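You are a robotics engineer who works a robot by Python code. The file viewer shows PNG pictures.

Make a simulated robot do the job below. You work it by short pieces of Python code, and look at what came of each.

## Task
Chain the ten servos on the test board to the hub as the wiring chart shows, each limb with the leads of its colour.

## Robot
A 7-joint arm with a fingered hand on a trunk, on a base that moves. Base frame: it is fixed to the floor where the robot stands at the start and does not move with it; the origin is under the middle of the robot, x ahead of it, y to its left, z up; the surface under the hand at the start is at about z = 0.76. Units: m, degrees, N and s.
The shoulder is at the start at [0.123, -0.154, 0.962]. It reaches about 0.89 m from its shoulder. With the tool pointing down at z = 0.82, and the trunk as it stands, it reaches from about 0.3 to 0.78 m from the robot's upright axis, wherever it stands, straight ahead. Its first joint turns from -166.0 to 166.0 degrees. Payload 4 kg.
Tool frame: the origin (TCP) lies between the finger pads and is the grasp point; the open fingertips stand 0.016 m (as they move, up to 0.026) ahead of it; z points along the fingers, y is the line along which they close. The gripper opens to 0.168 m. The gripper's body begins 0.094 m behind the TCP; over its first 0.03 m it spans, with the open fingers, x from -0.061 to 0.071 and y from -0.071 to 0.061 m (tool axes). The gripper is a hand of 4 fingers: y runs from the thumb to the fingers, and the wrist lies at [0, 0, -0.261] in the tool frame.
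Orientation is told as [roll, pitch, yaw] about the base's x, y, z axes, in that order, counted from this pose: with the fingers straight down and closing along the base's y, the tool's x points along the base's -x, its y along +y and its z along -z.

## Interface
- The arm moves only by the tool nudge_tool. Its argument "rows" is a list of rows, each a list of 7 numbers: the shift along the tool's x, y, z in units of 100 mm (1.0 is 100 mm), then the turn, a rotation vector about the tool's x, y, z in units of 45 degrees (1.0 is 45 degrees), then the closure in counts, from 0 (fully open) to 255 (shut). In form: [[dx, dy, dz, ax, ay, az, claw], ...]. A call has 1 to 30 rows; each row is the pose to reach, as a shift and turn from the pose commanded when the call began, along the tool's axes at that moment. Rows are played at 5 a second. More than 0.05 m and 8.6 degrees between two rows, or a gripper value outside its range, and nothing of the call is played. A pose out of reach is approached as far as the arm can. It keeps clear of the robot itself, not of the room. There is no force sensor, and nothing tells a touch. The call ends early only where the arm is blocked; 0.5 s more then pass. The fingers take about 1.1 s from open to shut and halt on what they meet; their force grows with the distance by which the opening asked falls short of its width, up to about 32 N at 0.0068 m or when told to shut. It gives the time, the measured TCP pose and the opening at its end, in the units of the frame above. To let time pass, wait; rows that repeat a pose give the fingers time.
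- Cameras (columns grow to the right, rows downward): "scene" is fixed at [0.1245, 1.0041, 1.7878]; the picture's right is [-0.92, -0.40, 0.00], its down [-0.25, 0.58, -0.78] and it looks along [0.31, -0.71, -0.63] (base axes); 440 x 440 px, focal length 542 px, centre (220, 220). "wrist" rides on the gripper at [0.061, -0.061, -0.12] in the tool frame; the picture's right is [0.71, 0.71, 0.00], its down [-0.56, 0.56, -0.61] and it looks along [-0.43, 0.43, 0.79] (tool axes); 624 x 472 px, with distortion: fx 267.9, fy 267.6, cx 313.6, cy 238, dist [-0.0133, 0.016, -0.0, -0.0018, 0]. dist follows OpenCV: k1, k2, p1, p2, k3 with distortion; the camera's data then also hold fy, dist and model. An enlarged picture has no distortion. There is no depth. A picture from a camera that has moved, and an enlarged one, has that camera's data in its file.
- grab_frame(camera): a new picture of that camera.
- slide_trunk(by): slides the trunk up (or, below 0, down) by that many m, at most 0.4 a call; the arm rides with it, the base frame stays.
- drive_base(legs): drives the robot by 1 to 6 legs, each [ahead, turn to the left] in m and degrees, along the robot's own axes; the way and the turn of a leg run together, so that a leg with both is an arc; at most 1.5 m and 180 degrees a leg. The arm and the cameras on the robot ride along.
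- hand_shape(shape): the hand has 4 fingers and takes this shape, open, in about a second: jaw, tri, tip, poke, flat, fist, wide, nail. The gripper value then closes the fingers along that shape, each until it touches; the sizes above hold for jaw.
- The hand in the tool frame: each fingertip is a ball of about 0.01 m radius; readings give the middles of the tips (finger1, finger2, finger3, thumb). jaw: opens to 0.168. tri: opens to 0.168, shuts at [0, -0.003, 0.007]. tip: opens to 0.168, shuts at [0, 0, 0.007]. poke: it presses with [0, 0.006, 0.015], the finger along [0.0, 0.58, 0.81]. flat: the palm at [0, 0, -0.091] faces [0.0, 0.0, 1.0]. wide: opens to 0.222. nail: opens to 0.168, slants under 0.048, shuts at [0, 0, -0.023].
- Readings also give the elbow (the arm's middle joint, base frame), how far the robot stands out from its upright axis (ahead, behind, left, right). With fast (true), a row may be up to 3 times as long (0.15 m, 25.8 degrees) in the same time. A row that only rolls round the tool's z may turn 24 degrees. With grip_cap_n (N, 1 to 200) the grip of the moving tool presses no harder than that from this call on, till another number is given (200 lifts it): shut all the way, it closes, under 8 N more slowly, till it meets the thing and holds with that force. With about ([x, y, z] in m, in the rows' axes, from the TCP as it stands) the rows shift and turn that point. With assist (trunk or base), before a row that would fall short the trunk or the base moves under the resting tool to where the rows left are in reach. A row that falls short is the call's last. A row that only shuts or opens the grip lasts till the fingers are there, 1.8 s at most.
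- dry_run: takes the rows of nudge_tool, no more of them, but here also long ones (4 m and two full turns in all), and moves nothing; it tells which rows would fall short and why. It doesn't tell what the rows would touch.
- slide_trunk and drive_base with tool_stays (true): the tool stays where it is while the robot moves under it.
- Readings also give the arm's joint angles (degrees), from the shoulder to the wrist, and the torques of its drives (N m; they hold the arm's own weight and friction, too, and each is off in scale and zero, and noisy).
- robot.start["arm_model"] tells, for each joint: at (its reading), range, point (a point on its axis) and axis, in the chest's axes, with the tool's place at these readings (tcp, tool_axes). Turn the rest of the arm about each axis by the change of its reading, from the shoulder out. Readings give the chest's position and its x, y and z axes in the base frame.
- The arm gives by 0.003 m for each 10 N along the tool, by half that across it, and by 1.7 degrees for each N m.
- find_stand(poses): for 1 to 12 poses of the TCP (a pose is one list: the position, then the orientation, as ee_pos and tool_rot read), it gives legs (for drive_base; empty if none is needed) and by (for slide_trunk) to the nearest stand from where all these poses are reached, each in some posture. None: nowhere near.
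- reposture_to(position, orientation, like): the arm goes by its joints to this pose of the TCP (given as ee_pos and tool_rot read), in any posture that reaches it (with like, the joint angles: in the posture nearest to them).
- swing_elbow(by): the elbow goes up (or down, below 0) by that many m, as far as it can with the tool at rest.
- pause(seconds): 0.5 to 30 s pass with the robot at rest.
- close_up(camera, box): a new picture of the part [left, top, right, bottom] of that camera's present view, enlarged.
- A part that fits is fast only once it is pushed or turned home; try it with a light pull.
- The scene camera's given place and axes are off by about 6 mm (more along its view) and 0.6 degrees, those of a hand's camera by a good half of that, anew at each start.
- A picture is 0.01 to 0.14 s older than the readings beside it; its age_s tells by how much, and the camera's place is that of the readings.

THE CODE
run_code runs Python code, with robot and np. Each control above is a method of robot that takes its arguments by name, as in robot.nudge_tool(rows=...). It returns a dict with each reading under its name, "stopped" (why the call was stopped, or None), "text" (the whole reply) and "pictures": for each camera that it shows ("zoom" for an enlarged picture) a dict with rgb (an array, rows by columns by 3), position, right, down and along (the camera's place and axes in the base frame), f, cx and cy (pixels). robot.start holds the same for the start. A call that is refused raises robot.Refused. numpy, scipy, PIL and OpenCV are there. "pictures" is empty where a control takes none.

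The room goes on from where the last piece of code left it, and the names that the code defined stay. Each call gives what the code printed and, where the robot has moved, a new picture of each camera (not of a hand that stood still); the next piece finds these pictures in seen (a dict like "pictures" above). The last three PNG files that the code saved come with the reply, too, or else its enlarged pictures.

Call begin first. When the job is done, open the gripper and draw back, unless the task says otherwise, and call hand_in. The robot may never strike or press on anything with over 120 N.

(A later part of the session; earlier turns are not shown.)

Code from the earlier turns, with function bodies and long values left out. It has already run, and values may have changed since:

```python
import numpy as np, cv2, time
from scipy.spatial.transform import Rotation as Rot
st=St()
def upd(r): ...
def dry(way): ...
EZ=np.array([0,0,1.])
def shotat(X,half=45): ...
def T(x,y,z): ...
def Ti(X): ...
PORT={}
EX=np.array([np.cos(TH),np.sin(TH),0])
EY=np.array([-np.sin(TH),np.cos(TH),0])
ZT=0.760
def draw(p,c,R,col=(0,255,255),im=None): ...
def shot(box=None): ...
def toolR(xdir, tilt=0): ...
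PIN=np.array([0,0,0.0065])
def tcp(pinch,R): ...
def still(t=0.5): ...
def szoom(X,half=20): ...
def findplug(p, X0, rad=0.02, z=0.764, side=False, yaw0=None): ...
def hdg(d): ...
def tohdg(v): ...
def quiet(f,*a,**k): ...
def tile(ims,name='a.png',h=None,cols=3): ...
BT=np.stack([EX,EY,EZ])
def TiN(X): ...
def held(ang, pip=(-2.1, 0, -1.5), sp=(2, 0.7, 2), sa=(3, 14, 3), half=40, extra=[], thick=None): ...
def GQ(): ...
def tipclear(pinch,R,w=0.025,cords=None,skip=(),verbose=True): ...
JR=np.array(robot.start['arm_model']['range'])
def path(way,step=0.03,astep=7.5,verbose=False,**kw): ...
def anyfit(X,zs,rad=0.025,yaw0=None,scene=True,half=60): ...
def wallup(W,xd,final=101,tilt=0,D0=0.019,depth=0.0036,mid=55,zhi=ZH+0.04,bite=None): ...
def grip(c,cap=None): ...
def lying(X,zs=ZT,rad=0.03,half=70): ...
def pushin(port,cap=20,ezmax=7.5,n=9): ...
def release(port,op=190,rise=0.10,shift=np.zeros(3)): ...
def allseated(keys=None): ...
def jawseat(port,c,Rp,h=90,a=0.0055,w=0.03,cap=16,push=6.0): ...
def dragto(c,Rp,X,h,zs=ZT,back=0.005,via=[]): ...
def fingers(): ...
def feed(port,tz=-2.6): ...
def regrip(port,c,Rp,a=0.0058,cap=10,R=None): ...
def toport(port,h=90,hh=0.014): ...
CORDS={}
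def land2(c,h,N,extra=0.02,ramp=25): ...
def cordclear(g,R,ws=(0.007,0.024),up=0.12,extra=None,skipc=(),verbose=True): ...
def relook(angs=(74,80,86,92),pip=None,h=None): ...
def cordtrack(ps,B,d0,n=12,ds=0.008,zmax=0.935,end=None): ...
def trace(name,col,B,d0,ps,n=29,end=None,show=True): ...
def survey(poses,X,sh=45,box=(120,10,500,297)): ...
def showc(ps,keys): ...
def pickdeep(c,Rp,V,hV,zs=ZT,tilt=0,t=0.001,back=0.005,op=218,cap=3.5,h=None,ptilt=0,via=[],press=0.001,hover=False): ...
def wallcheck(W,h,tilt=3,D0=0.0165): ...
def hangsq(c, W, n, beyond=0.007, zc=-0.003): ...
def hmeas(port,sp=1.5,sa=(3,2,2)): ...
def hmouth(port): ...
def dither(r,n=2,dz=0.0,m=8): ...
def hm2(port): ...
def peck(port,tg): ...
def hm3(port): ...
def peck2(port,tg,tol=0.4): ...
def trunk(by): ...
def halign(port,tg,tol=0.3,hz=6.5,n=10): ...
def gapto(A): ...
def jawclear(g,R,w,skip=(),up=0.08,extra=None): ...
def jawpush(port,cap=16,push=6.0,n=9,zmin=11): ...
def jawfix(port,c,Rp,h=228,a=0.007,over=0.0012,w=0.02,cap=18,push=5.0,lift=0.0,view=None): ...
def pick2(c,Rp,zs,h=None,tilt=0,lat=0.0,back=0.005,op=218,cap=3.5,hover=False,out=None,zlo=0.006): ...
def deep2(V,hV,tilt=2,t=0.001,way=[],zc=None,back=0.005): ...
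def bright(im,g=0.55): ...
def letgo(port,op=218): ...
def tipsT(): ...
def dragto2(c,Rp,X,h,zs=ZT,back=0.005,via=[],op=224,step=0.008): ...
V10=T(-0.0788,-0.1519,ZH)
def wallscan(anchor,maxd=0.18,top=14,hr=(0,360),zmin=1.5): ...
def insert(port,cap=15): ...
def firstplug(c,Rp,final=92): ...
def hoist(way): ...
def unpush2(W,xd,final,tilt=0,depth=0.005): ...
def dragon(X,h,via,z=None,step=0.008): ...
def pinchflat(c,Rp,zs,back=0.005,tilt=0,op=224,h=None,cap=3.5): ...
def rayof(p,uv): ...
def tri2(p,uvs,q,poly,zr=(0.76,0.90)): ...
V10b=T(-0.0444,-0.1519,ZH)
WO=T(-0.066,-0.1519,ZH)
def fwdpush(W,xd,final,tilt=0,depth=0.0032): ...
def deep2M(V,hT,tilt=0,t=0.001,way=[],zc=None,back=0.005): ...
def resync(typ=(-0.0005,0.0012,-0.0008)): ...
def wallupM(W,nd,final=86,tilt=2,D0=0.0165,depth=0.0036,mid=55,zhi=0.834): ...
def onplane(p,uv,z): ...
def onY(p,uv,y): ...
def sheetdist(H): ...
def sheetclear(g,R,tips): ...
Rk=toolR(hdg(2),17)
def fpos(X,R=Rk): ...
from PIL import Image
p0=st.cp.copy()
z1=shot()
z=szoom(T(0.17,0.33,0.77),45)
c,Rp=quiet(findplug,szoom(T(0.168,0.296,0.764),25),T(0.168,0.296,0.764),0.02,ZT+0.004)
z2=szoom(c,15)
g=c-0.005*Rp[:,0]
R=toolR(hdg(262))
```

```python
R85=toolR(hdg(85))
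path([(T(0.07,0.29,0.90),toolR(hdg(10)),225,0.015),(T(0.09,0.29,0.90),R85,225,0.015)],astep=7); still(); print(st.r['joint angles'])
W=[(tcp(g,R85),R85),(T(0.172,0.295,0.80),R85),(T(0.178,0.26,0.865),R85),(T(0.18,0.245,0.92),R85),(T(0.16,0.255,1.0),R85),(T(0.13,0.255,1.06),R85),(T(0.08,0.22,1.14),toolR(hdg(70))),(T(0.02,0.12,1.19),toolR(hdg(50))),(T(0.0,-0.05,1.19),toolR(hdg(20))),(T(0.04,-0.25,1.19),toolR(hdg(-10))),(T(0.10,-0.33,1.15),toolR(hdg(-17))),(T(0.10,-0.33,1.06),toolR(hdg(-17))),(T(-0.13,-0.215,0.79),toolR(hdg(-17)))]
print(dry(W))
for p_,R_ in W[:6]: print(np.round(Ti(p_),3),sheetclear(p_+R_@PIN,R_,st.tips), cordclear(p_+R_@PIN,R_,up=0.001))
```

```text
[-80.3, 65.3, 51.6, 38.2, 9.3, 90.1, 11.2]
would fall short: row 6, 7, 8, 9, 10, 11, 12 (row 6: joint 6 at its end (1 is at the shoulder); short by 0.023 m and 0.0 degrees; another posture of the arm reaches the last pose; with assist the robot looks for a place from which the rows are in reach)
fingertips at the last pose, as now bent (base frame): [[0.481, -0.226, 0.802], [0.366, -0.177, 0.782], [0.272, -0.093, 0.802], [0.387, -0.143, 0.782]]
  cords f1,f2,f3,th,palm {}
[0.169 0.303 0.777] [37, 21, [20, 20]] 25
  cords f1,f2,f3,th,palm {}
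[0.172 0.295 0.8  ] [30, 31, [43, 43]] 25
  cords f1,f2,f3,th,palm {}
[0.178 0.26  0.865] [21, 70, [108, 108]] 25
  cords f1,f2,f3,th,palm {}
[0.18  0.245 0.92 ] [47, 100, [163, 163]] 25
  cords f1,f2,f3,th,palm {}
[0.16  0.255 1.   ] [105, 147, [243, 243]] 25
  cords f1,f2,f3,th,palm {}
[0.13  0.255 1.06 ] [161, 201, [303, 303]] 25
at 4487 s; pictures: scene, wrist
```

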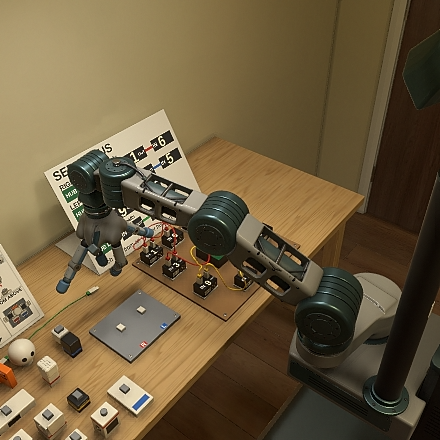

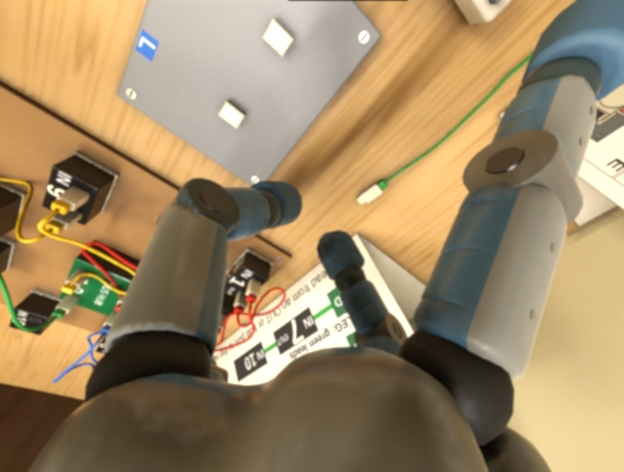

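```python
print(dry([(p_-[0,0,0.11],R_) for p_,R_ in W]))
W2=W[:4]+[(T(0.14,0.26,0.99),R85),(T(0.09,0.25,1.05),R85),(T(0.03,0.21,1.11),toolR(hdg(70))),(T(-0.03,0.13,1.16),toolR(hdg(50))),(T(-0.05,-0.05,1.17),toolR(hdg(20))),(T(0.0,-0.25,1.17),toolR(hdg(-10))),(T(0.10,-0.33,1.10),toolR(hdg(-17))),(T(0.10,-0.33,1.06),toolR(hdg(-17))),(T(-0.13,-0.215,0.79),toolR(hdg(-17)))]
print(dry(W2)); print(dry([(p_-[0,0,0.11],R_) for p_,R_ in W2]))
```

```text
every row is in reach
fingertips at the last pose, as now bent (base frame): [[0.481, -0.226, 0.692], [0.366, -0.176, 0.672], [0.272, -0.093, 0.692], [0.387, -0.143, 0.672]]
would fall short: row 8, 9, 10, 11, 12 (row 8: joint 6 at its end (1 is at the shoulder); short by 0.03 m and 6.0 degrees; another posture of the arm reaches the last pose; with assist the robot looks for a place from which the rows are in reach)
fingertips at the last pose, as now bent (base frame): [[0.481, -0.226, 0.802], [0.366, -0.177, 0.782], [0.272, -0.093, 0.802], [0.387, -0.143, 0.782]]
every row is in reach
fingertips at the last pose, as now bent (base frame): [[0.481, -0.226, 0.692], [0.366, -0.176, 0.672], [0.272, -0.093, 0.692], [0.387, -0.143, 0.672]]
at 4487 s; pictures: scene, wrist
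```

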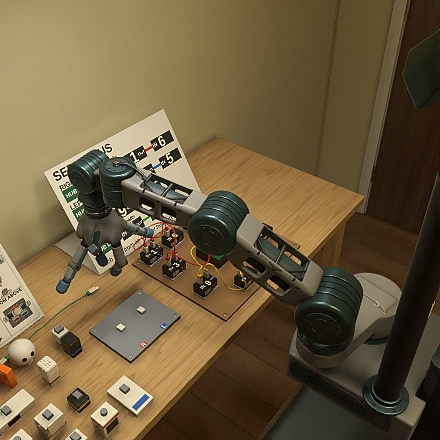

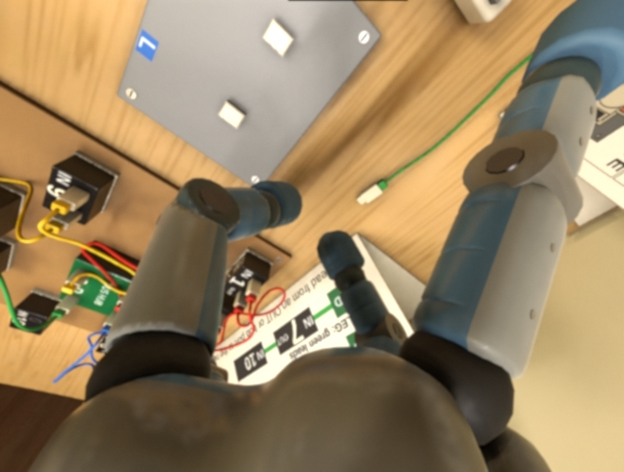

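```python
print(trunk(0.11)); print(st.r['trunk travel left (down, up)'])
path([(T(0.13,0.30,0.90),R85,224,0.015),(tcp(g,R85)+[0,0,0.06],R85,224,0.012)]); still(); print(st.r['joint angles'],np.round(BT@(st.p-st.cp)*1000,1),np.round(np.degrees(Rot.from_matrix(st.R@st.cR.T).as_rotvec()),2),tipsT())
c,Rp,ims=lying(T(0.1685,0.2985,0.764),rad=0.01); print(Ti(c),tohdg(Rp[:,0]))
tile(ims+[szoom(T(0.17,0.36,0.78),50)['rgb']])
```

```text
[ -1.8   1.2 107.9]
[-0.584, 0.006]
  JOINTS [-61.8  45.4  90.    1.4   3.2  88.6  18.8]
[-61.9, 45.4, 90.2, 1.2, 2.9, 88.7, 19.0] [1.2 2.  0.1] [-0.19  0.07 -0.09] [[182, 429, 850], [190, 304, 831], [159, 182, 850], [151, 307, 830]]
plug at [0.1697 0.2978 0.764 ] heading in table frame -97.7 fit 0.49 1.08 0.58
[0.1697 0.2978 0.764 ] -97.65908288714995
at 4493 s; pictures: scene, wrist, a.png
```

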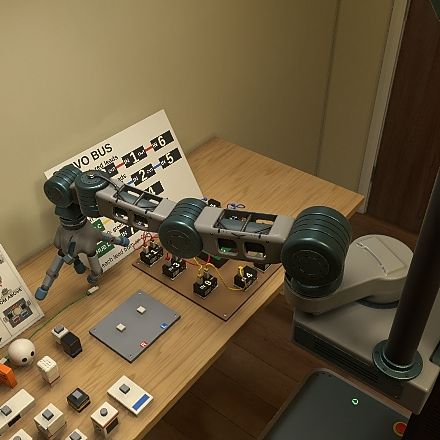

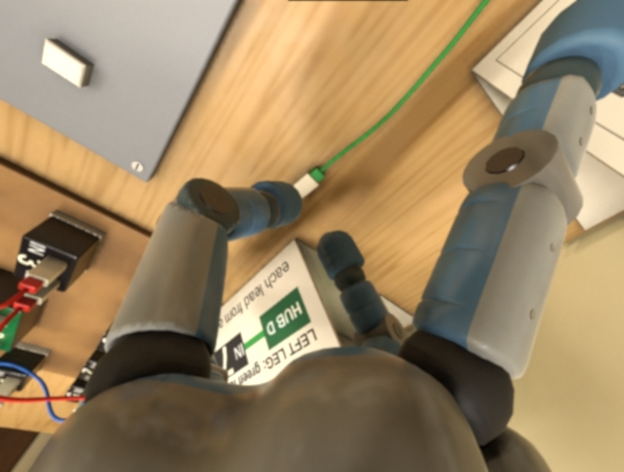

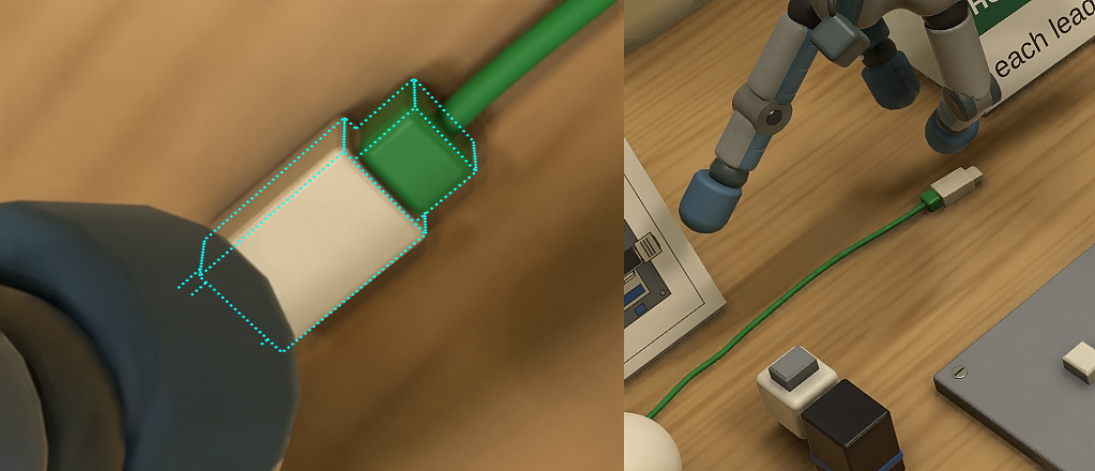

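```python
path([(T(0.15,0.295,0.96),R85,224,0.015)]); still(); t0=st.r['time']; print(trunk(-0.11)); print(st.r['time']-t0, st.r['trunk travel left (down, up)'])
R84=toolR(hdg(83.5)); g=c-0.004*Rp[:,0]; g[2]=ZT+0.0103
path([(tcp(g,R84)+[0,0,0.045],R84,224,0.010)]); still(); print(st.r['joint angles'],np.round(BT@(st.p-st.cp)*1000,1),np.round(np.degrees(Rot.from_matrix(st.R@st.cR.T).as_rotvec()),2),tipsT())
print(sheetclear(g,R84,st.tips))
c,Rp,ims=lying(T(0.1685,0.2985,0.764),rad=0.01); print(Ti(c),tohdg(Rp[:,0]))
print(dry([(tcp(g,R84),R84)]+W[1:4]+[(p_-[0,0,0.11],R_) for p_,R_ in W[4:]]))
tile(ims+[szoom(T(0.17,0.36,0.78),50)['rgb']])
```

```text
[  -0.1   -0.8 -110.7]
2.4000000000005457 [-0.478, 0.112]
[-56.4, 39.3, 62.9, 34.0, 0.4, 83.2, 23.4] [-0.8  1.6 -0.3] [-0.02  0.22  0.21] [[183, 427, 835], [189, 301, 815], [156, 180, 835], [150, 305, 815]]
[34, 18, [20, 20]]
plug at [0.1689 0.2982 0.764 ] heading in table frame -98.0 fit 0.37 1.28 0.65
[0.1689 0.2982 0.764 ] -97.97169732385974
every row is in reach
fingertips at the last pose, as now bent (base frame): [[0.481, -0.226, 0.692], [0.366, -0.177, 0.672], [0.272, -0.093, 0.692], [0.387, -0.143, 0.672]]
at 4500 s; pictures: scene, wrist, a.png
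```

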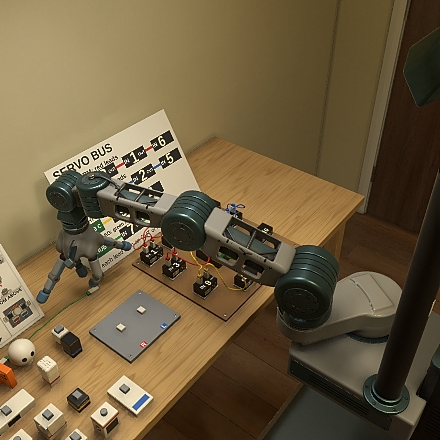

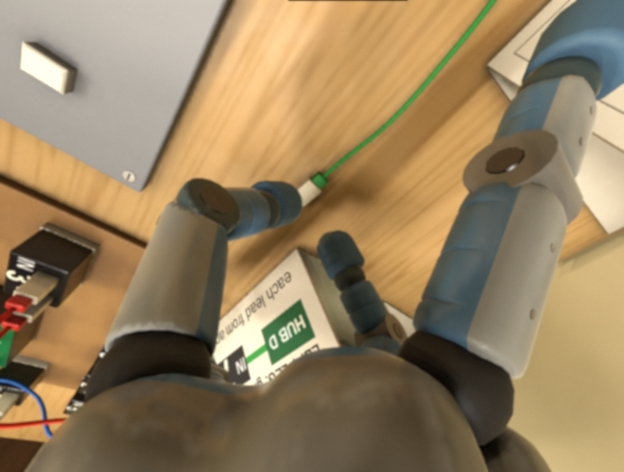

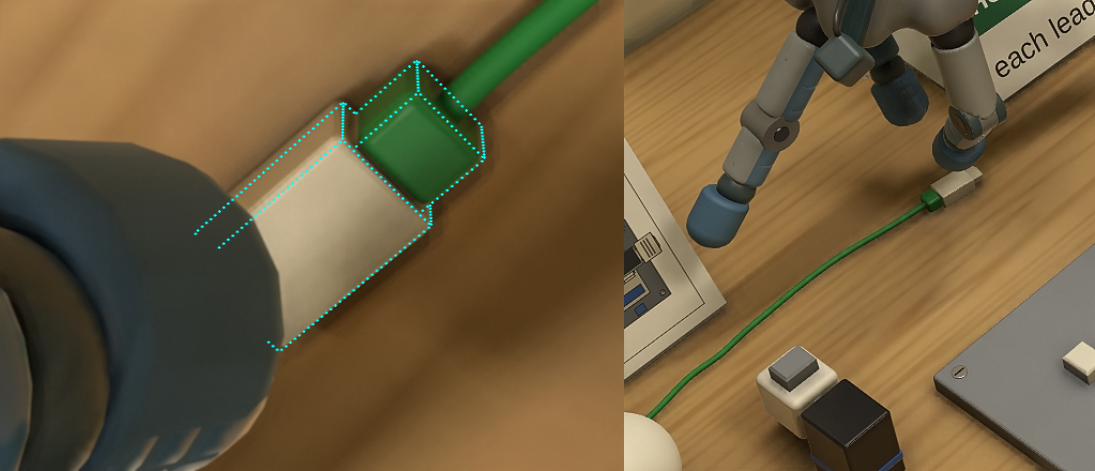

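```python
XD=T(-0.13,-0.215,0.7703); NL=T(0.115,-0.335,0.764); RL=toolR(hdg(-20))
dirL=(XD-NL)*[1,1,0]; dL=np.linalg.norm(dirL); dirL/=dL; print(dL,tohdg(dirL))
arc=[NL+dirL*(dL*np.sin(t))+EZ*(0.275*np.cos(t)+0.02*np.sin(t)+0.007) for t in np.radians([0,12,25,38,50,62,72,80,86,90])]
print(dry([(tcp(g,R84),R84)]+W[1:4]+[(p_-[0,0,0.11],R_) for p_,R_ in [(T(0.13,0.25,1.09),R84),(T(0.07,0.21,1.16),toolR(hdg(65))),(T(0.0,0.12,1.195),toolR(hdg(45))),(T(-0.03,-0.05,1.195),toolR(hdg(15))),(T(0.03,-0.24,1.19),toolR(hdg(-15))),(T(0.10,-0.32,1.12),RL)]+[(a,RL) for a in arc]]))
def carry():
    global log
    log=[]
    g_,R_=pinchflat(c,Rp,ZT,back=0.004,h=83)
    t0=st.r['time']; w0=st.w
    if not 0.009<st.w<0.0125: print('bad pinch'); return
    path([(st.cp+[0,0,0.008],None,255,0.004),(T(0.172,0.295,0.80),None,255,0.012),(T(0.177,0.262,0.865),None,255,0.018),(T(0.18,0.245,0.925),None,255,0.02)])
    print(st.r['time']-t0,st.w)
    if st.w<0.009: print('weak'); return
    r=robot.slide_trunk(by=0.105); upd(r); st.cp=st.cp+[0,0,0.105]; print(st.r['time']-t0,st.w, np.round(BT@(st.p-st.cp)*1000,1))
    if st.w<0.0088: print('weak'); return
    path([(T(0.13,0.25,1.09),R_,255,0.025),(T(0.07,0.21,1.16),toolR(hdg(65)),255,0.032),(T(0.0,0.12,1.195),toolR(hdg(45)),255,0.038),(T(-0.03,-0.05,1.195),toolR(hdg(15)),255,0.04),(T(0.03,-0.24,1.19),toolR(hdg(-15)),255,0.04),(T(0.10,-0.32,1.12),RL,255,0.03),(arc[0],RL,255,0.022)],astep=8)
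    print(st.r['time']-t0,st.w)
    path([(a,RL,255,0.028) for a in arc[1:]]+[(tcp(XD,RL)+[0,0,0.003],RL,255,0.004)])
    print(st.r['time']-t0,st.w)
carry()
```

```text
0.2728094573140748 153.90457584261165
every row is in reach
fingertips at the last pose, as now bent (base frame): [[0.477, -0.232, 0.693], [0.365, -0.176, 0.673], [0.275, -0.088, 0.693], [0.388, -0.143, 0.673]]
pinch err [0.7 0.3 1.3] w 0.0097 [[14.1, 6.6], [-13.0, 5.7]]
3.100000000000364 0.0073
weak
at 4511 s; pictures: scene, wrist
```

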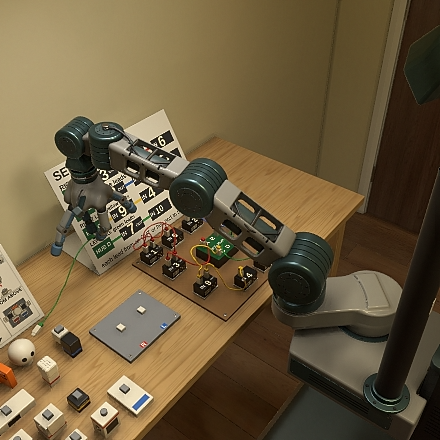

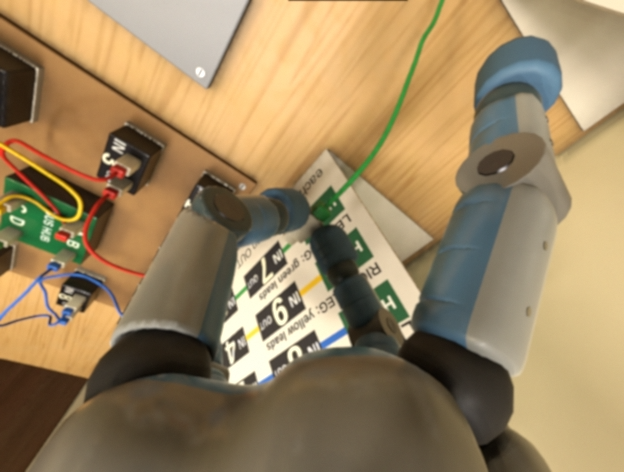

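```python
a=shotat(st.p+st.R@PIN,30); z=szoom(st.p+st.R@PIN,14); z2=szoom(T(0.15,0.48,0.78),35)
print(st.w, st.tips[[1,3]])
tile([a['rgb'],z['rgb'],z2['rgb']])
```

```text
0.0073 [[-0.0002  0.0138  0.0075]
 [ 0.0001 -0.0142  0.0073]]
at 4511 s; pictures: a.png
```

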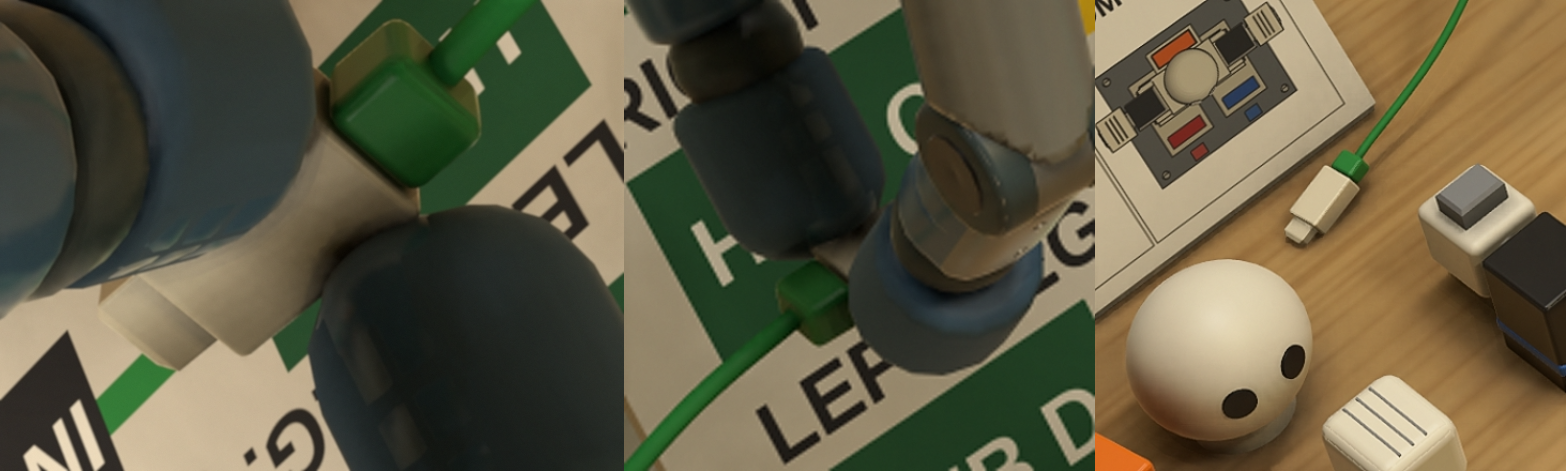

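```python
ims=[]
for th,pp in ((False,(-4,0,5)),(True,(-4,0,2))):
    p_,c_,R_,d_=held(180,pip=pp,sp=(2,0.7,3),sa=(15,14,5),half=30,extra=[z],thick=th); ims+=[draw(p_,c_,R_),draw(z,c_,R_)]
st.thick=False
tile(ims,cols=2)
```

```text
fit 1.01 0.44 {'pip': array([-3.7, -0.9, -6.6]), 'ang': -179.5, 'skew': array([-0. ,  2.1]), 'down': -0.5} w 0.0073
fit 0.79 0.53 {'pip': array([-3.3, -3.2, -4.6]), 'ang': -161.2, 'skew': array([-9.8, 19.7]), 'down': -18.6} w 0.0073
at 4511 s; pictures: a.png
```

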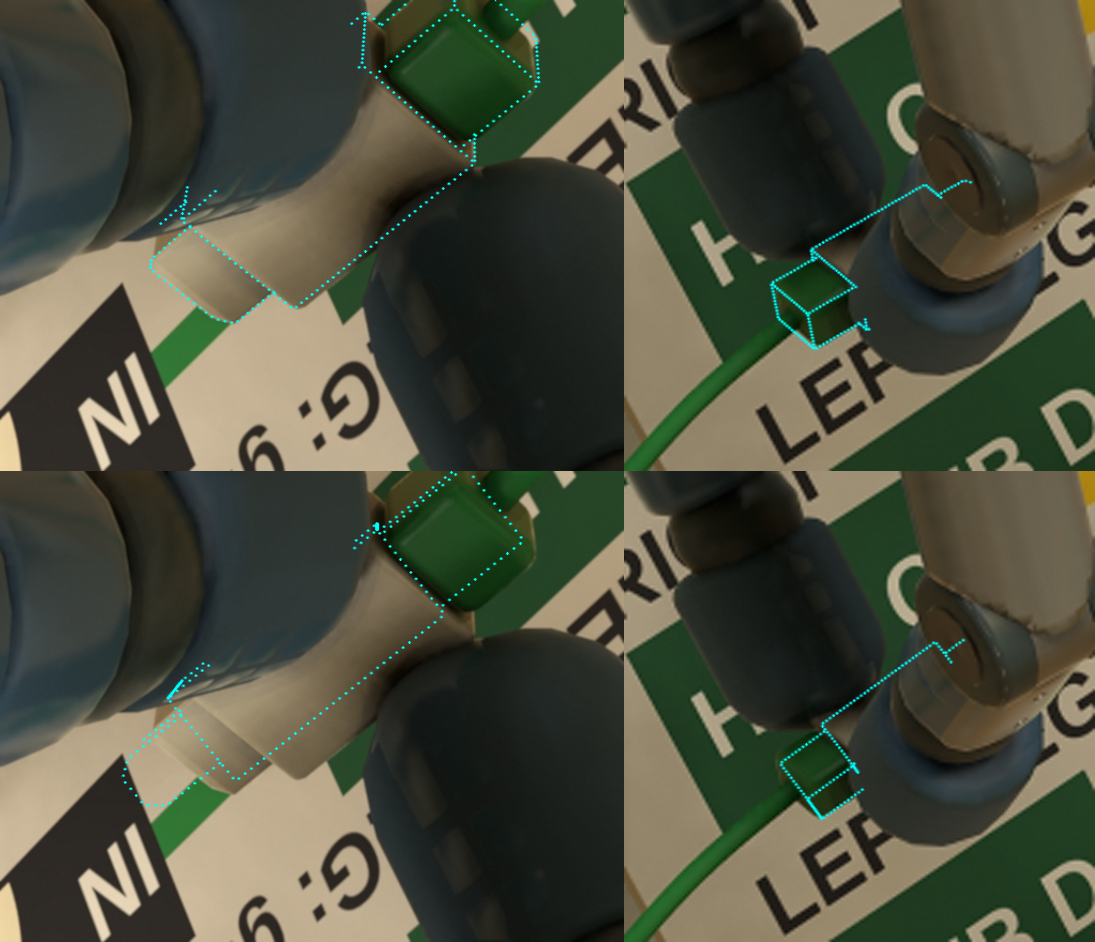

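```python
def carry2():
    t0=st.r['time']; R_=st.cR.copy()
    r=robot.slide_trunk(by=0.105); upd(r); st.cp=st.cp+[0,0,0.105]; print(st.r['time']-t0,st.w, np.round(BT@(st.p-st.cp)*1000,1))
    if st.w<0.0055: print('weak'); return
    path([(T(0.13,0.25,1.09),R_,255,0.025),(T(0.07,0.21,1.16),toolR(hdg(65)),255,0.032),(T(0.0,0.12,1.195),toolR(hdg(45)),255,0.038),(T(-0.03,-0.05,1.195),toolR(hdg(15)),255,0.04),(T(0.03,-0.24,1.19),toolR(hdg(-15)),255,0.04),(T(0.10,-0.32,1.12),RL,255,0.03),(arc[0],RL,255,0.022)],astep=8)
    print(st.r['time']-t0,st.w)
    path([(a,RL,255,0.028) for a in arc[1:]]+[(tcp(XD,RL)+[0,0,0.003],RL,255,0.004)])
    print(st.r['time']-t0,st.w)
carry2()
```

```text
1.8999999999996362 0.0075 [-0.3  0.9 -0.9]
9.399999999999636 0.0003
14.399999999999636 0.0003
at 4525 s; pictures: scene, wrist
```

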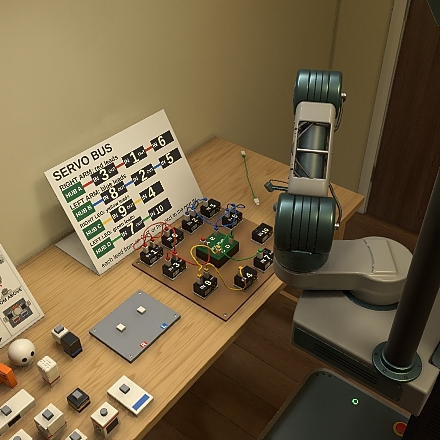

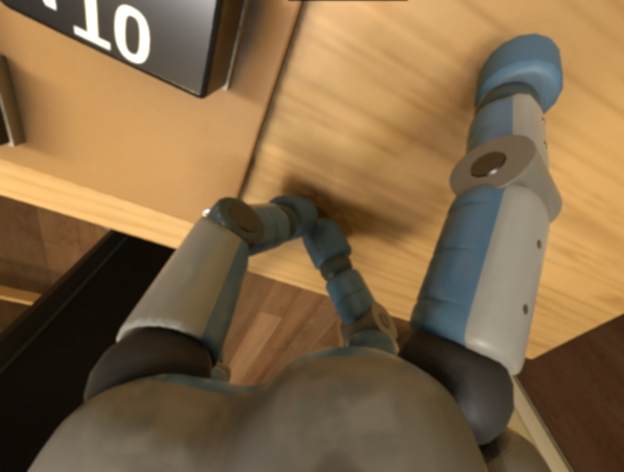

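```python
path([(st.cp+[0,0,0.03],None,255,0.01),(st.cp+[0,0,0.12],None,224,0.02),(T(-0.06,-0.27,1.02),toolR(hdg(40)),224,0.025),(T(-0.03,-0.28,1.03),toolR(hdg(100)),224,0.025)]); still()
print(trunk(-0.105)); print(st.r['joint angles'],st.r['trunk travel left (down, up)'],np.round(BT@(st.p-st.cp)*1000,1))
z=szoom(T(0.08,-0.33,0.77),55); z2=szoom(T(0.0,0.0,0.8),75); a=shot()
tile([z['rgb'],z2['rgb'],a['rgb']])
```

```text
[   1.7   -1.3 -104.6]
[-22.5, 77.1, 24.6, 79.8, -0.1, 75.8, -63.7] [-0.478, 0.112] [ 0.  -0.6  0. ]
at 4533 s; pictures: scene, wrist, a.png
```

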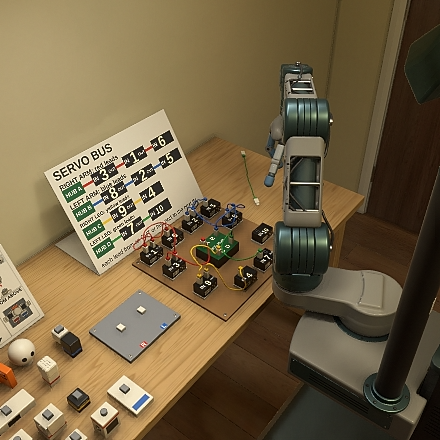

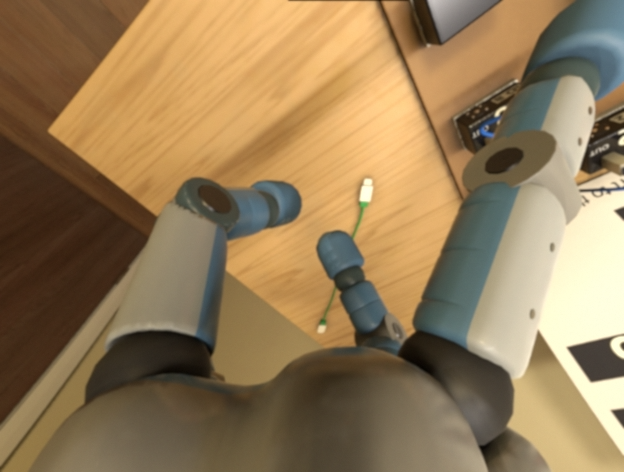

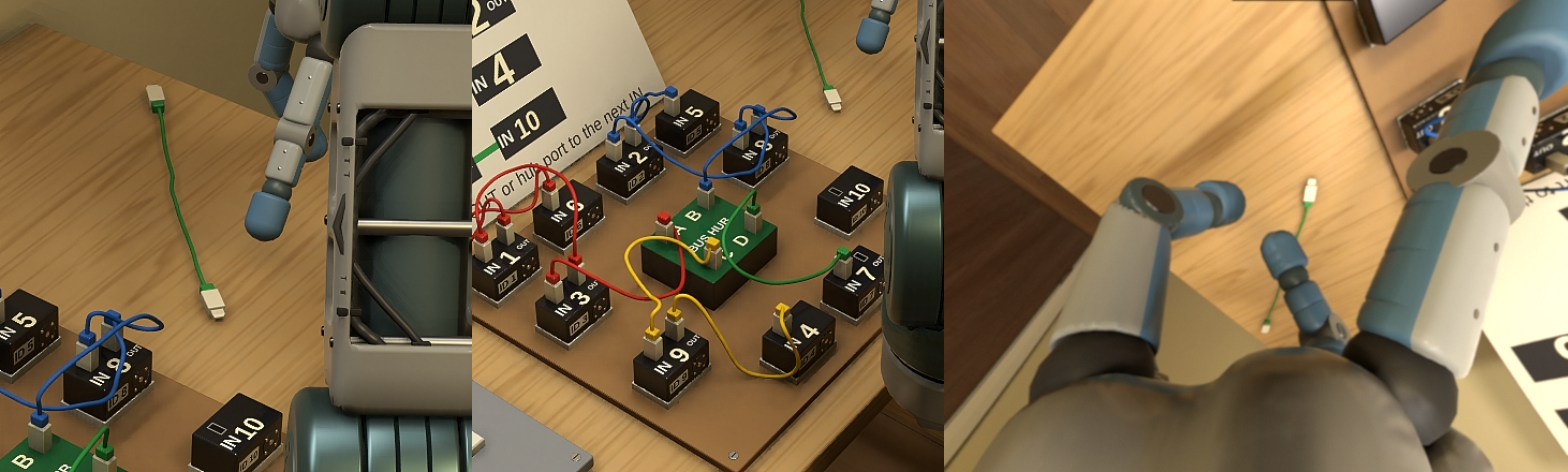

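```python
c,Rp=quiet(findplug,szoom(T(0.06,-0.27,0.764),25),T(0.06,-0.27,0.764),0.04,ZT+0.004); print(Ti(c),tohdg(Rp[:,0]))
Rh=toolR(Rp[:,0])
path([(tcp(c-0.035*Rp[:,0]+[0,0,0.11],Rh),Rh,224,0.02)]); still(); print(st.r['joint angles'],np.round(BT@(st.p-st.cp)*1000,1),np.round(np.degrees(Rot.from_matrix(st.R@st.cR.T).as_rotvec()),2))
c,Rp,ims=anyfit(c,ZT,0.012)
tile(ims)
```

```text
[ 0.0539 -0.2612  0.764 ] 140.7504317216548
[-13.1, 55.8, 39.3, 64.7, 0.7, 76.2, -93.6] [ 0.4  0.2 -2.3] [ 0.07  0.42 -0.14]
 plug [ 0.0534 -0.2601  0.7651] hdg 141.4 slope 3.2 width elev -10.1 normal elev 79.4
  fit 1.67 2.6 side False
at 4535 s; pictures: scene, wrist, a.png
```

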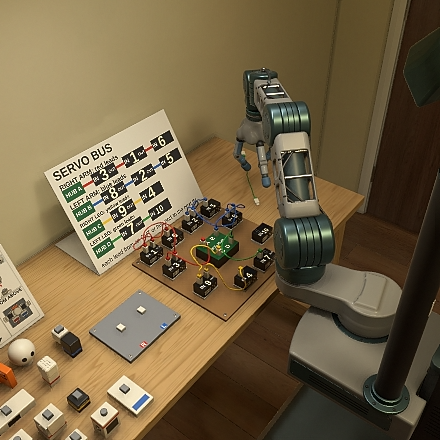

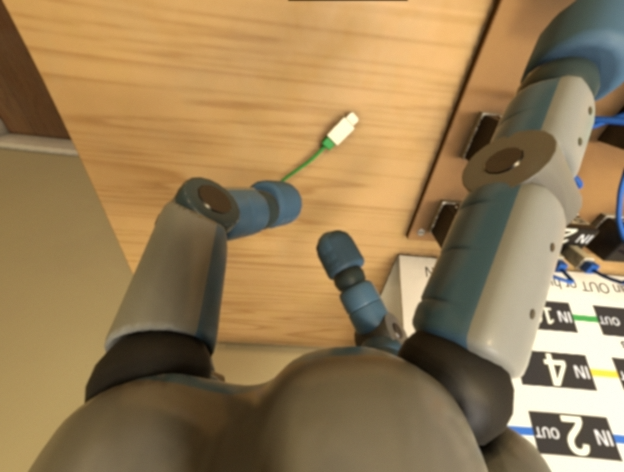

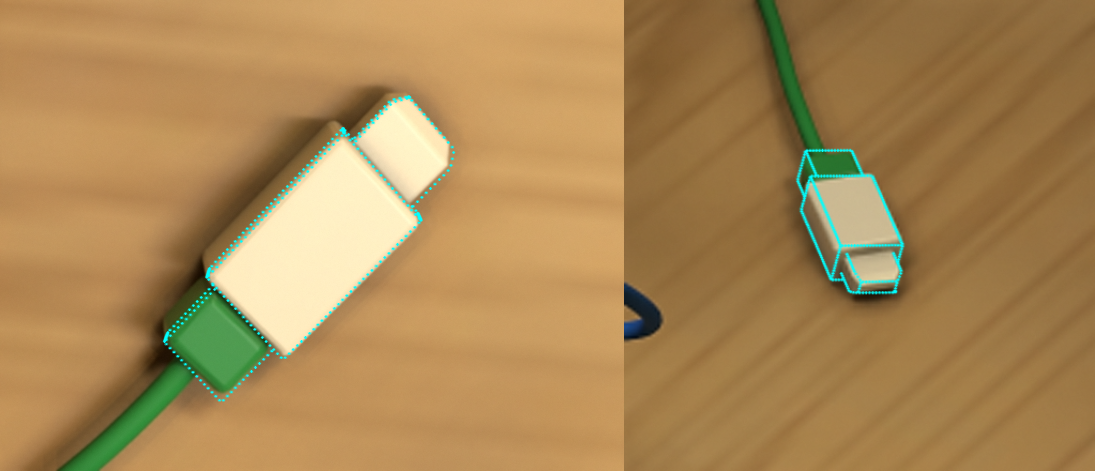

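```python
cG,RG=c.copy(),Rp.copy()
zG=szoom(T(-0.07,0.01,0.82),26)
path([(T(0.03,-0.24,0.96),toolR(hdg(120)),224,0.02),(T(-0.08,-0.05,0.96),toolR(hdg(90)),224,0.025)]); still()
aG=shotat(T(-0.07,0.01,0.82),85)
def gridim(im,s=50):
    im=im.copy()
    for x in range(0,im.shape[1],s): cv2.line(im,(x,0),(x,6),(255,255,255),1); cv2.putText(im,str(x),(x+2,16),0,0.35,(255,255,255),1)
    for y in range(0,im.shape[0],s): cv2.line(im,(0,y),(6,y),(255,255,255),1); cv2.putText(im,str(y),(8,y+4),0,0.35,(255,255,255),1)
    return im
Image.fromarray(gridim(aG['rgb'])).save('w.png'); Image.fromarray(gridim(zG['rgb'])).save('z.png')
```

```text
at 4539 s; pictures: scene, wrist, w.png, z.png
```

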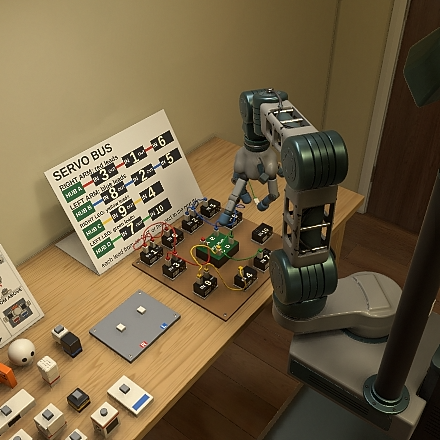

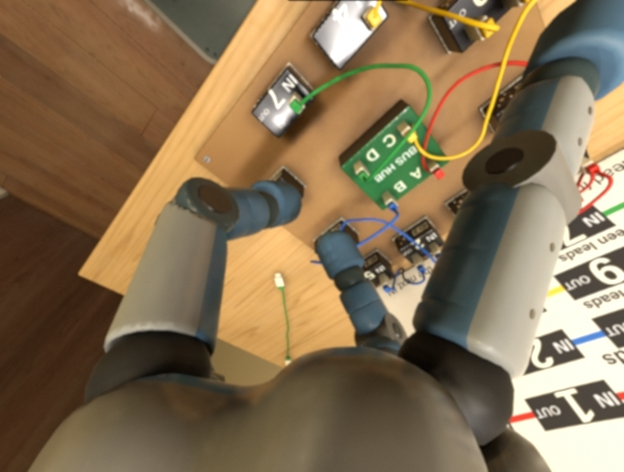

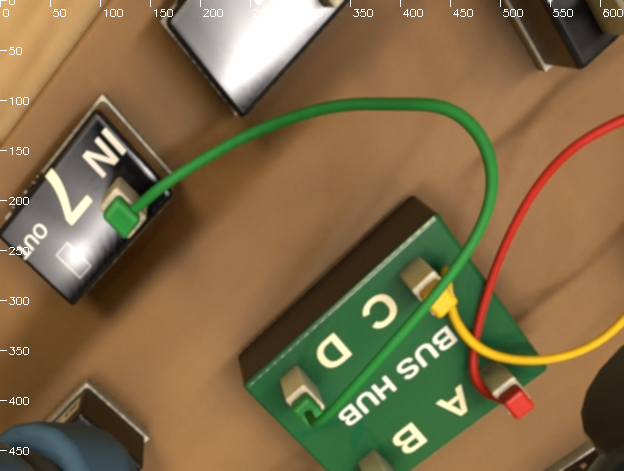

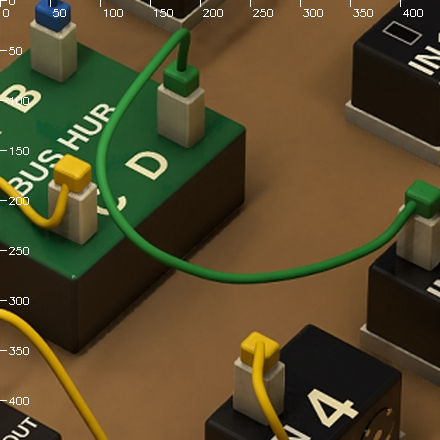

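```python
uvs=[(140,205),(190,172),(250,135),(320,110),(390,103),(450,108),(485,145),(490,195),(465,255),(420,315),(370,375),(320,420)]
poly=[(415,205),(385,240),(330,265),(250,279),(190,270),(140,243),(108,200),(102,160),(115,115),(145,70),(183,33)]
G1=tri2(aG,uvs,zG,poly,zr=(0.78,0.88)); print(np.round(TiN(G1)*1000).astype(int).tolist())
print({k:np.round(TiN(np.array(v))[::max(1,len(v)//8)]*1000).astype(int).tolist() for k,v in CORDS.items() if k[0]!='R'})
```

```text
[[-117, -22, 823], [-112, -5, 818], [-107, 15, 823], [-98, 33, 828], [-87, 48, 836], [-77, 57, 847], [-66, 58, 857], [-57, 52, 863], [-50, 39, 867], [-50, 21, 878], [-17, -4, 819], [-32, -22, 852]]
{'B3': [[132, -55, 830], [130, -64, 847], [135, -80, 830], [146, -86, 810], [159, -89, 790], [171, -95, 771], [184, -113, 764], [180, -133, 768], [165, -125, 785], [149, -120, 802]], 'B2': [[132, -28, 830], [121, -36, 846], [102, -33, 843], [85, -38, 828], [64, -44, 817], [43, -53, 812], [24, -68, 814], [12, -87, 817], [22, -109, 820], [37, -125, 827]], 'Y1': [[-54, 139, 830], [-58, 130, 848], [-50, 110, 841], [-32, 97, 833], [-11, 86, 829], [9, 74, 829], [21, 54, 828], [16, 35, 816], [-3, 29, 803], [-23, 38, 812]], 'B1': [[26, -28, 830], [22, -35, 860], [20, -48, 871], [17, -65, 874], [15, -83, 878], [13, -101, 875], [12, -120, 862], [15, -144, 834], [27, -140, 831], [39, -128, 840], [49, -116, 844], [52, -112, 830]], 'Y2': [[-54, 112, 830], [-56, 103, 842], [-70, 92, 825], [-90, 90, 795], [-115, 88, 776], [-140, 78, 782], [-140, 68, 803], [-125, 63, 812], [-119, 58, 826]]}
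at 4539 s; pictures: none, as the robot has not moved
```

```python
G1[-3]=T(-0.043,0.017,0.866); G1[-2]=T(-0.037,-0.004,0.861); CORDS['G1']=np.r_[G1,[T(-0.026,-0.028,0.83)]]
print(Ti(V10b),Ti(V10),Ti(WO))
for nm,g_,R_ in (('V10b',V10b+[0,0,0.004],toolR(hdg(136),-2)),('V10',V10+[0,0,0.004],toolR(hdg(46),-2)),('WO',WO-0.022*EY-0.015*EZ,toolR(hdg(90),2)),('WO2',WO-0.004*EY+0.018*EZ,toolR(hdg(90),2)),('10i',PORT['10i']+[0,0,0.02],toolR(hdg(90),8)),('10i-',PORT['10i']+[0,0,0.02],toolR(hdg(90),-15)),('7o',PORT['7o']+[0,0,0.016],toolR(hdg(90),-15)),('7o',PORT['7o']+[0,0,0.016],toolR(hdg(90),-18))):
    print(nm); cordclear(g_,R_,ws=(0.007,0.007),up=0.05); tipclear(g_,R_,0.007)
```

```text
[-0.0444 -0.1519  0.803 ] [-0.0788 -0.1519  0.803 ] [-0.066  -0.1519  0.803 ]
V10b
  cords f1,f2,f3,th,palm {'B2': [113, 22, 74, 80, 95], 'B1': [82, -1, 63, 59, 53]}
 clear f1,f2,f3,th [[16.6, -0.0, 51.0, 0.3], [8.5, -0.0, 42.5, 0.3], [7.9, -0.0, 34.9, 0.3]]
V10
  cords f1,f2,f3,th,palm {'B2': [7, 87, 163, 103, 118], 'B1': [0, 59, 133, 91, 78]}
 clear f1,f2,f3,th [[22.8, -0.0, 51.0, 0.3], [23.0, -0.0, 42.5, 0.3], [27.5, -0.0, 34.9, 0.3]]
WO
  cords f1,f2,f3,th,palm {'B1': [65, 21, 107, 87, 60]}
 clear f1,f2,f3,th [[16.9, 8.2, 40.6, 8.2], [13.5, 8.2, 31.1, 8.2], [5.9, 8.2, 22.7, 8.2]]
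WO2
  cords f1,f2,f3,th,palm {'B1': [69, 17, 111, 83, 75], 'G1': [23, 115, 178, 122, 120]}
 clear f1,f2,f3,th [[24.2, 8.2, 73.6, 8.3], [25.3, 8.2, 64.1, 8.3], [23.9, 8.2, 55.7, 8.3]]
10i
  cords f1,f2,f3,th,palm {'Y1': [21, 130, 191, 137, 135], 'B1': [66, -9, 80, 68, 57], 'G1': [-1, 69, 130, 78, 80]}
 clear f1,f2,f3,th [[13.7, 10.2, 86.2, 9.8], [9.9, 10.2, 70.6, 9.8], [6.2, 10.2, 55.4, 9.8]]
10i-
  cords f1,f2,f3,th,palm {'B1': [64, -10, 81, 68, 65], 'G1': [5, 73, 156, 82, 115]}
 clear f1,f2,f3,th [[42.4, 10.2, 38.8, 9.8], [30.8, 10.2, 33.5, 9.8], [19.6, 10.2, 29.1, 9.8]]
7o
  cords f1,f2,f3,th,palm {'Y2': [17, 103, 185, 103, 146], 'G1': [16, 24, 116, 25, 98]}
 clear f1,f2,f3,th [[28.5, 6.3, 26.0, 5.8], [16.6, 6.3, 19.5, 5.8], [10.5, 6.3, 15.1, 5.8]]
7o
  cords f1,f2,f3,th,palm {'Y2': [21, 103, 188, 103, 150], 'G1': [19, 24, 114, 25, 100]}
 clear f1,f2,f3,th [[34.4, 6.3, 19.5, 5.8], [22.3, 6.3, 13.8, 5.8], [15.2, 6.3, 10.3, 5.8]]
at 4539 s; pictures: none, as the robot has not moved
```

```python
Rh=toolR(RG[:,0])
path([(T(0.02,-0.23,0.96),toolR(hdg(125)),224,0.025),(tcp(cG-0.02*RG[:,0]+[0,0,0.12],Rh),Rh,224,0.02),(tcp(cG-0.02*RG[:,0]+[0,0,0.085],Rh),Rh,224,0.012)]); still()
print(np.round(BT@(st.p-st.cp)*1000,1),np.round(np.degrees(Rot.from_matrix(st.R@st.cR.T).as_rotvec()),2))
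c,Rp,ims=lying(cG,rad=0.006)
g,R=pinchflat(c,Rp,ZT,back=0.006)
if st.w>0.006:
    ims+=deep2(V10b,136,tilt=-2,way=[(st.cp+[0,0,0.01],None,255,0.005),(st.cp+[0,0,0.05]+0.01*hdg(140),None,255,0.015),(T(0.0,-0.20,0.838),toolR(hdg(136),-2),255,0.016)],back=0.006)
tile(ims,cols=2)
```

```text
[-0.7  1.  -1.5] [-0.06  0.08 -0.29]
plug at [ 0.0535 -0.2608  0.7639] heading in table frame 141.9 fit 0.79 1.91 0.88
pinch err [-0.8  1.8  0.6] w 0.0091 [[14.3, 6.8], [-12.8, 7.3]]
 deepen err [-1.   0.8  1.8] 0.0085 0.0072
fit 1.86 0.89 {'pip': array([-4. ,  0.7,  2.1]), 'ang': 0.7, 'skew': array([-0.3, -0. ]), 'down': -1.6} w 0.0075
at 4560 s; pictures: scene, wrist, a.png
```

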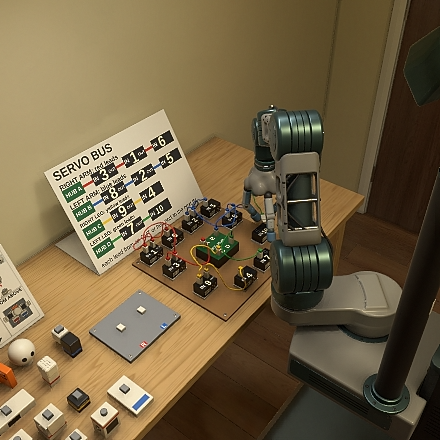

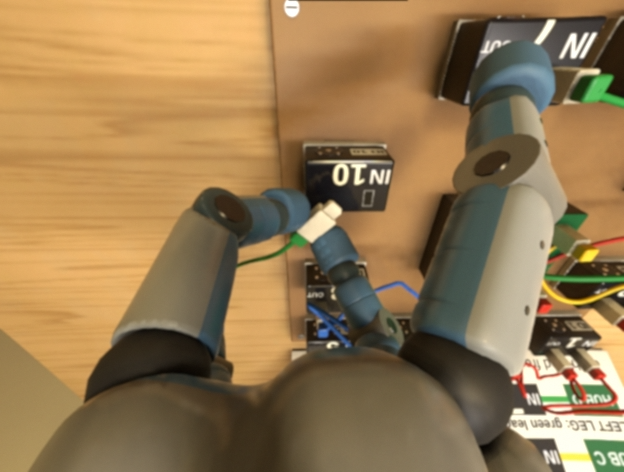

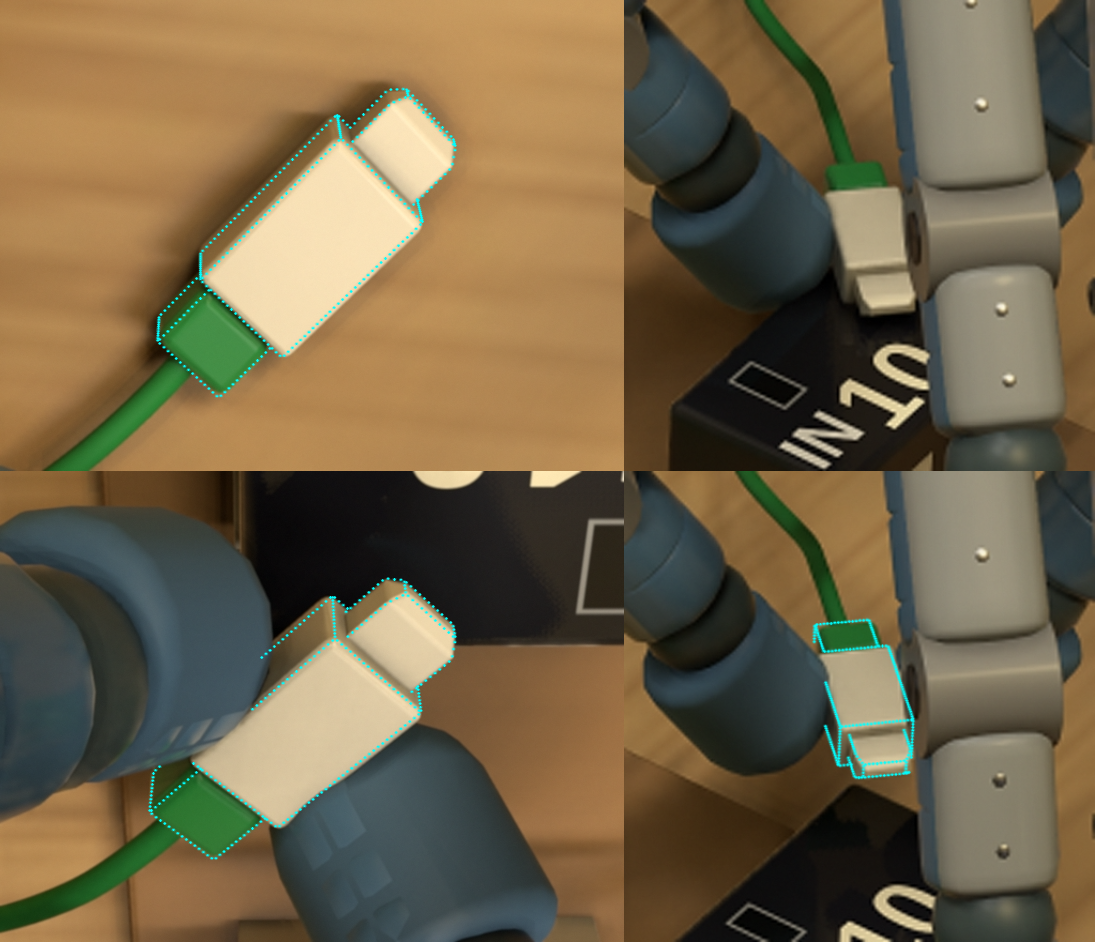

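```python
a=wallup(WO,hdg(90),90,2,0.0165,zhi=0.834); print(a)
ims=relook(); tile(ims+[szoom(T(0.02,-0.22,0.79),50)['rgb']])
```

```text
wall err [-0.5  0.1 -1. ] 0.0063
90
fit 1.24 {'pip': array([-3.5, -0. ,  3. ]), 'ang': 83.7, 'skew': array([-0.4, -0.1]), 'down': 85.7} w 0.0063
at 4571 s; pictures: scene, wrist, a.png
```

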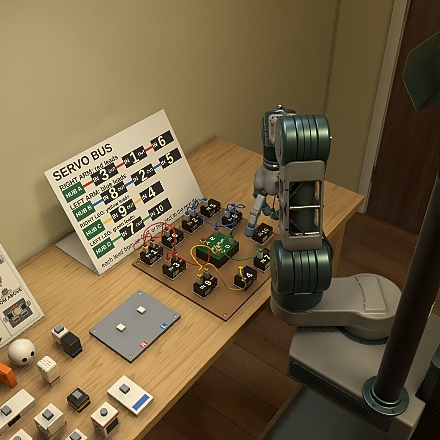

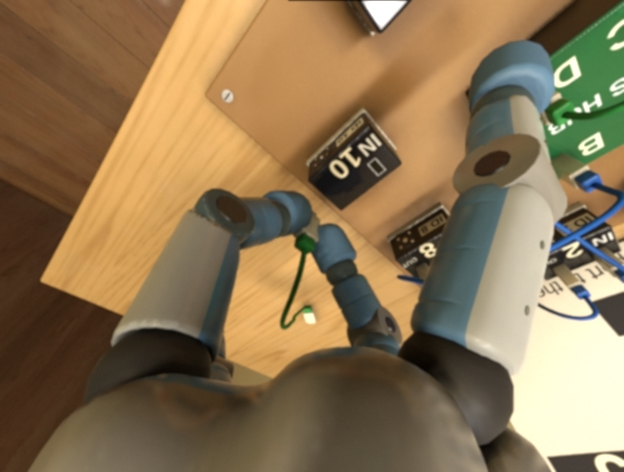

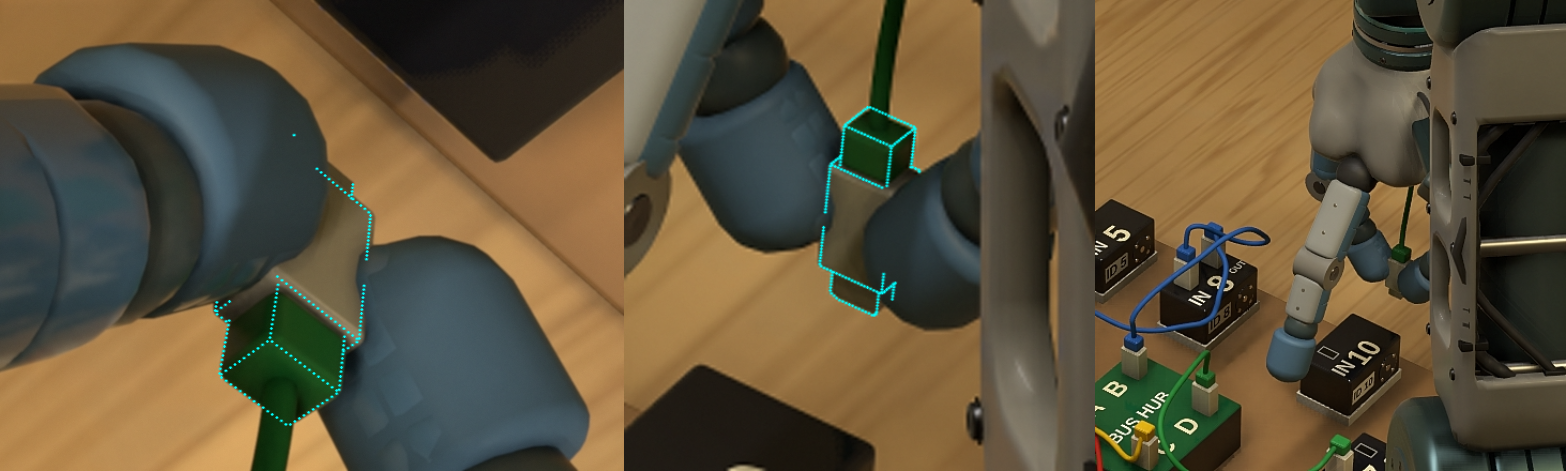

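```python
grip(255,cap=6); st.hold=(st.ct.copy(),st.Rt.copy(),dict(st.d))
R90=toolR(hdg(90))
path([(T(-0.06,-0.205,0.87),R90,255,0.012),(T(-0.05,-0.24,0.95),R90,255,0.016),(T(-0.06,-0.24,1.0),R90,255,0.012),(T(-0.08,-0.23,1.045),R90,255,0.008)]); still(2.0); print(st.w)
a=shot(); z=szoom(st.p-[0,0,0.13],70)
tile([a['rgb'],z['rgb']])
```

```text
0.0053
at 4579 s; pictures: scene, wrist, a.png
```

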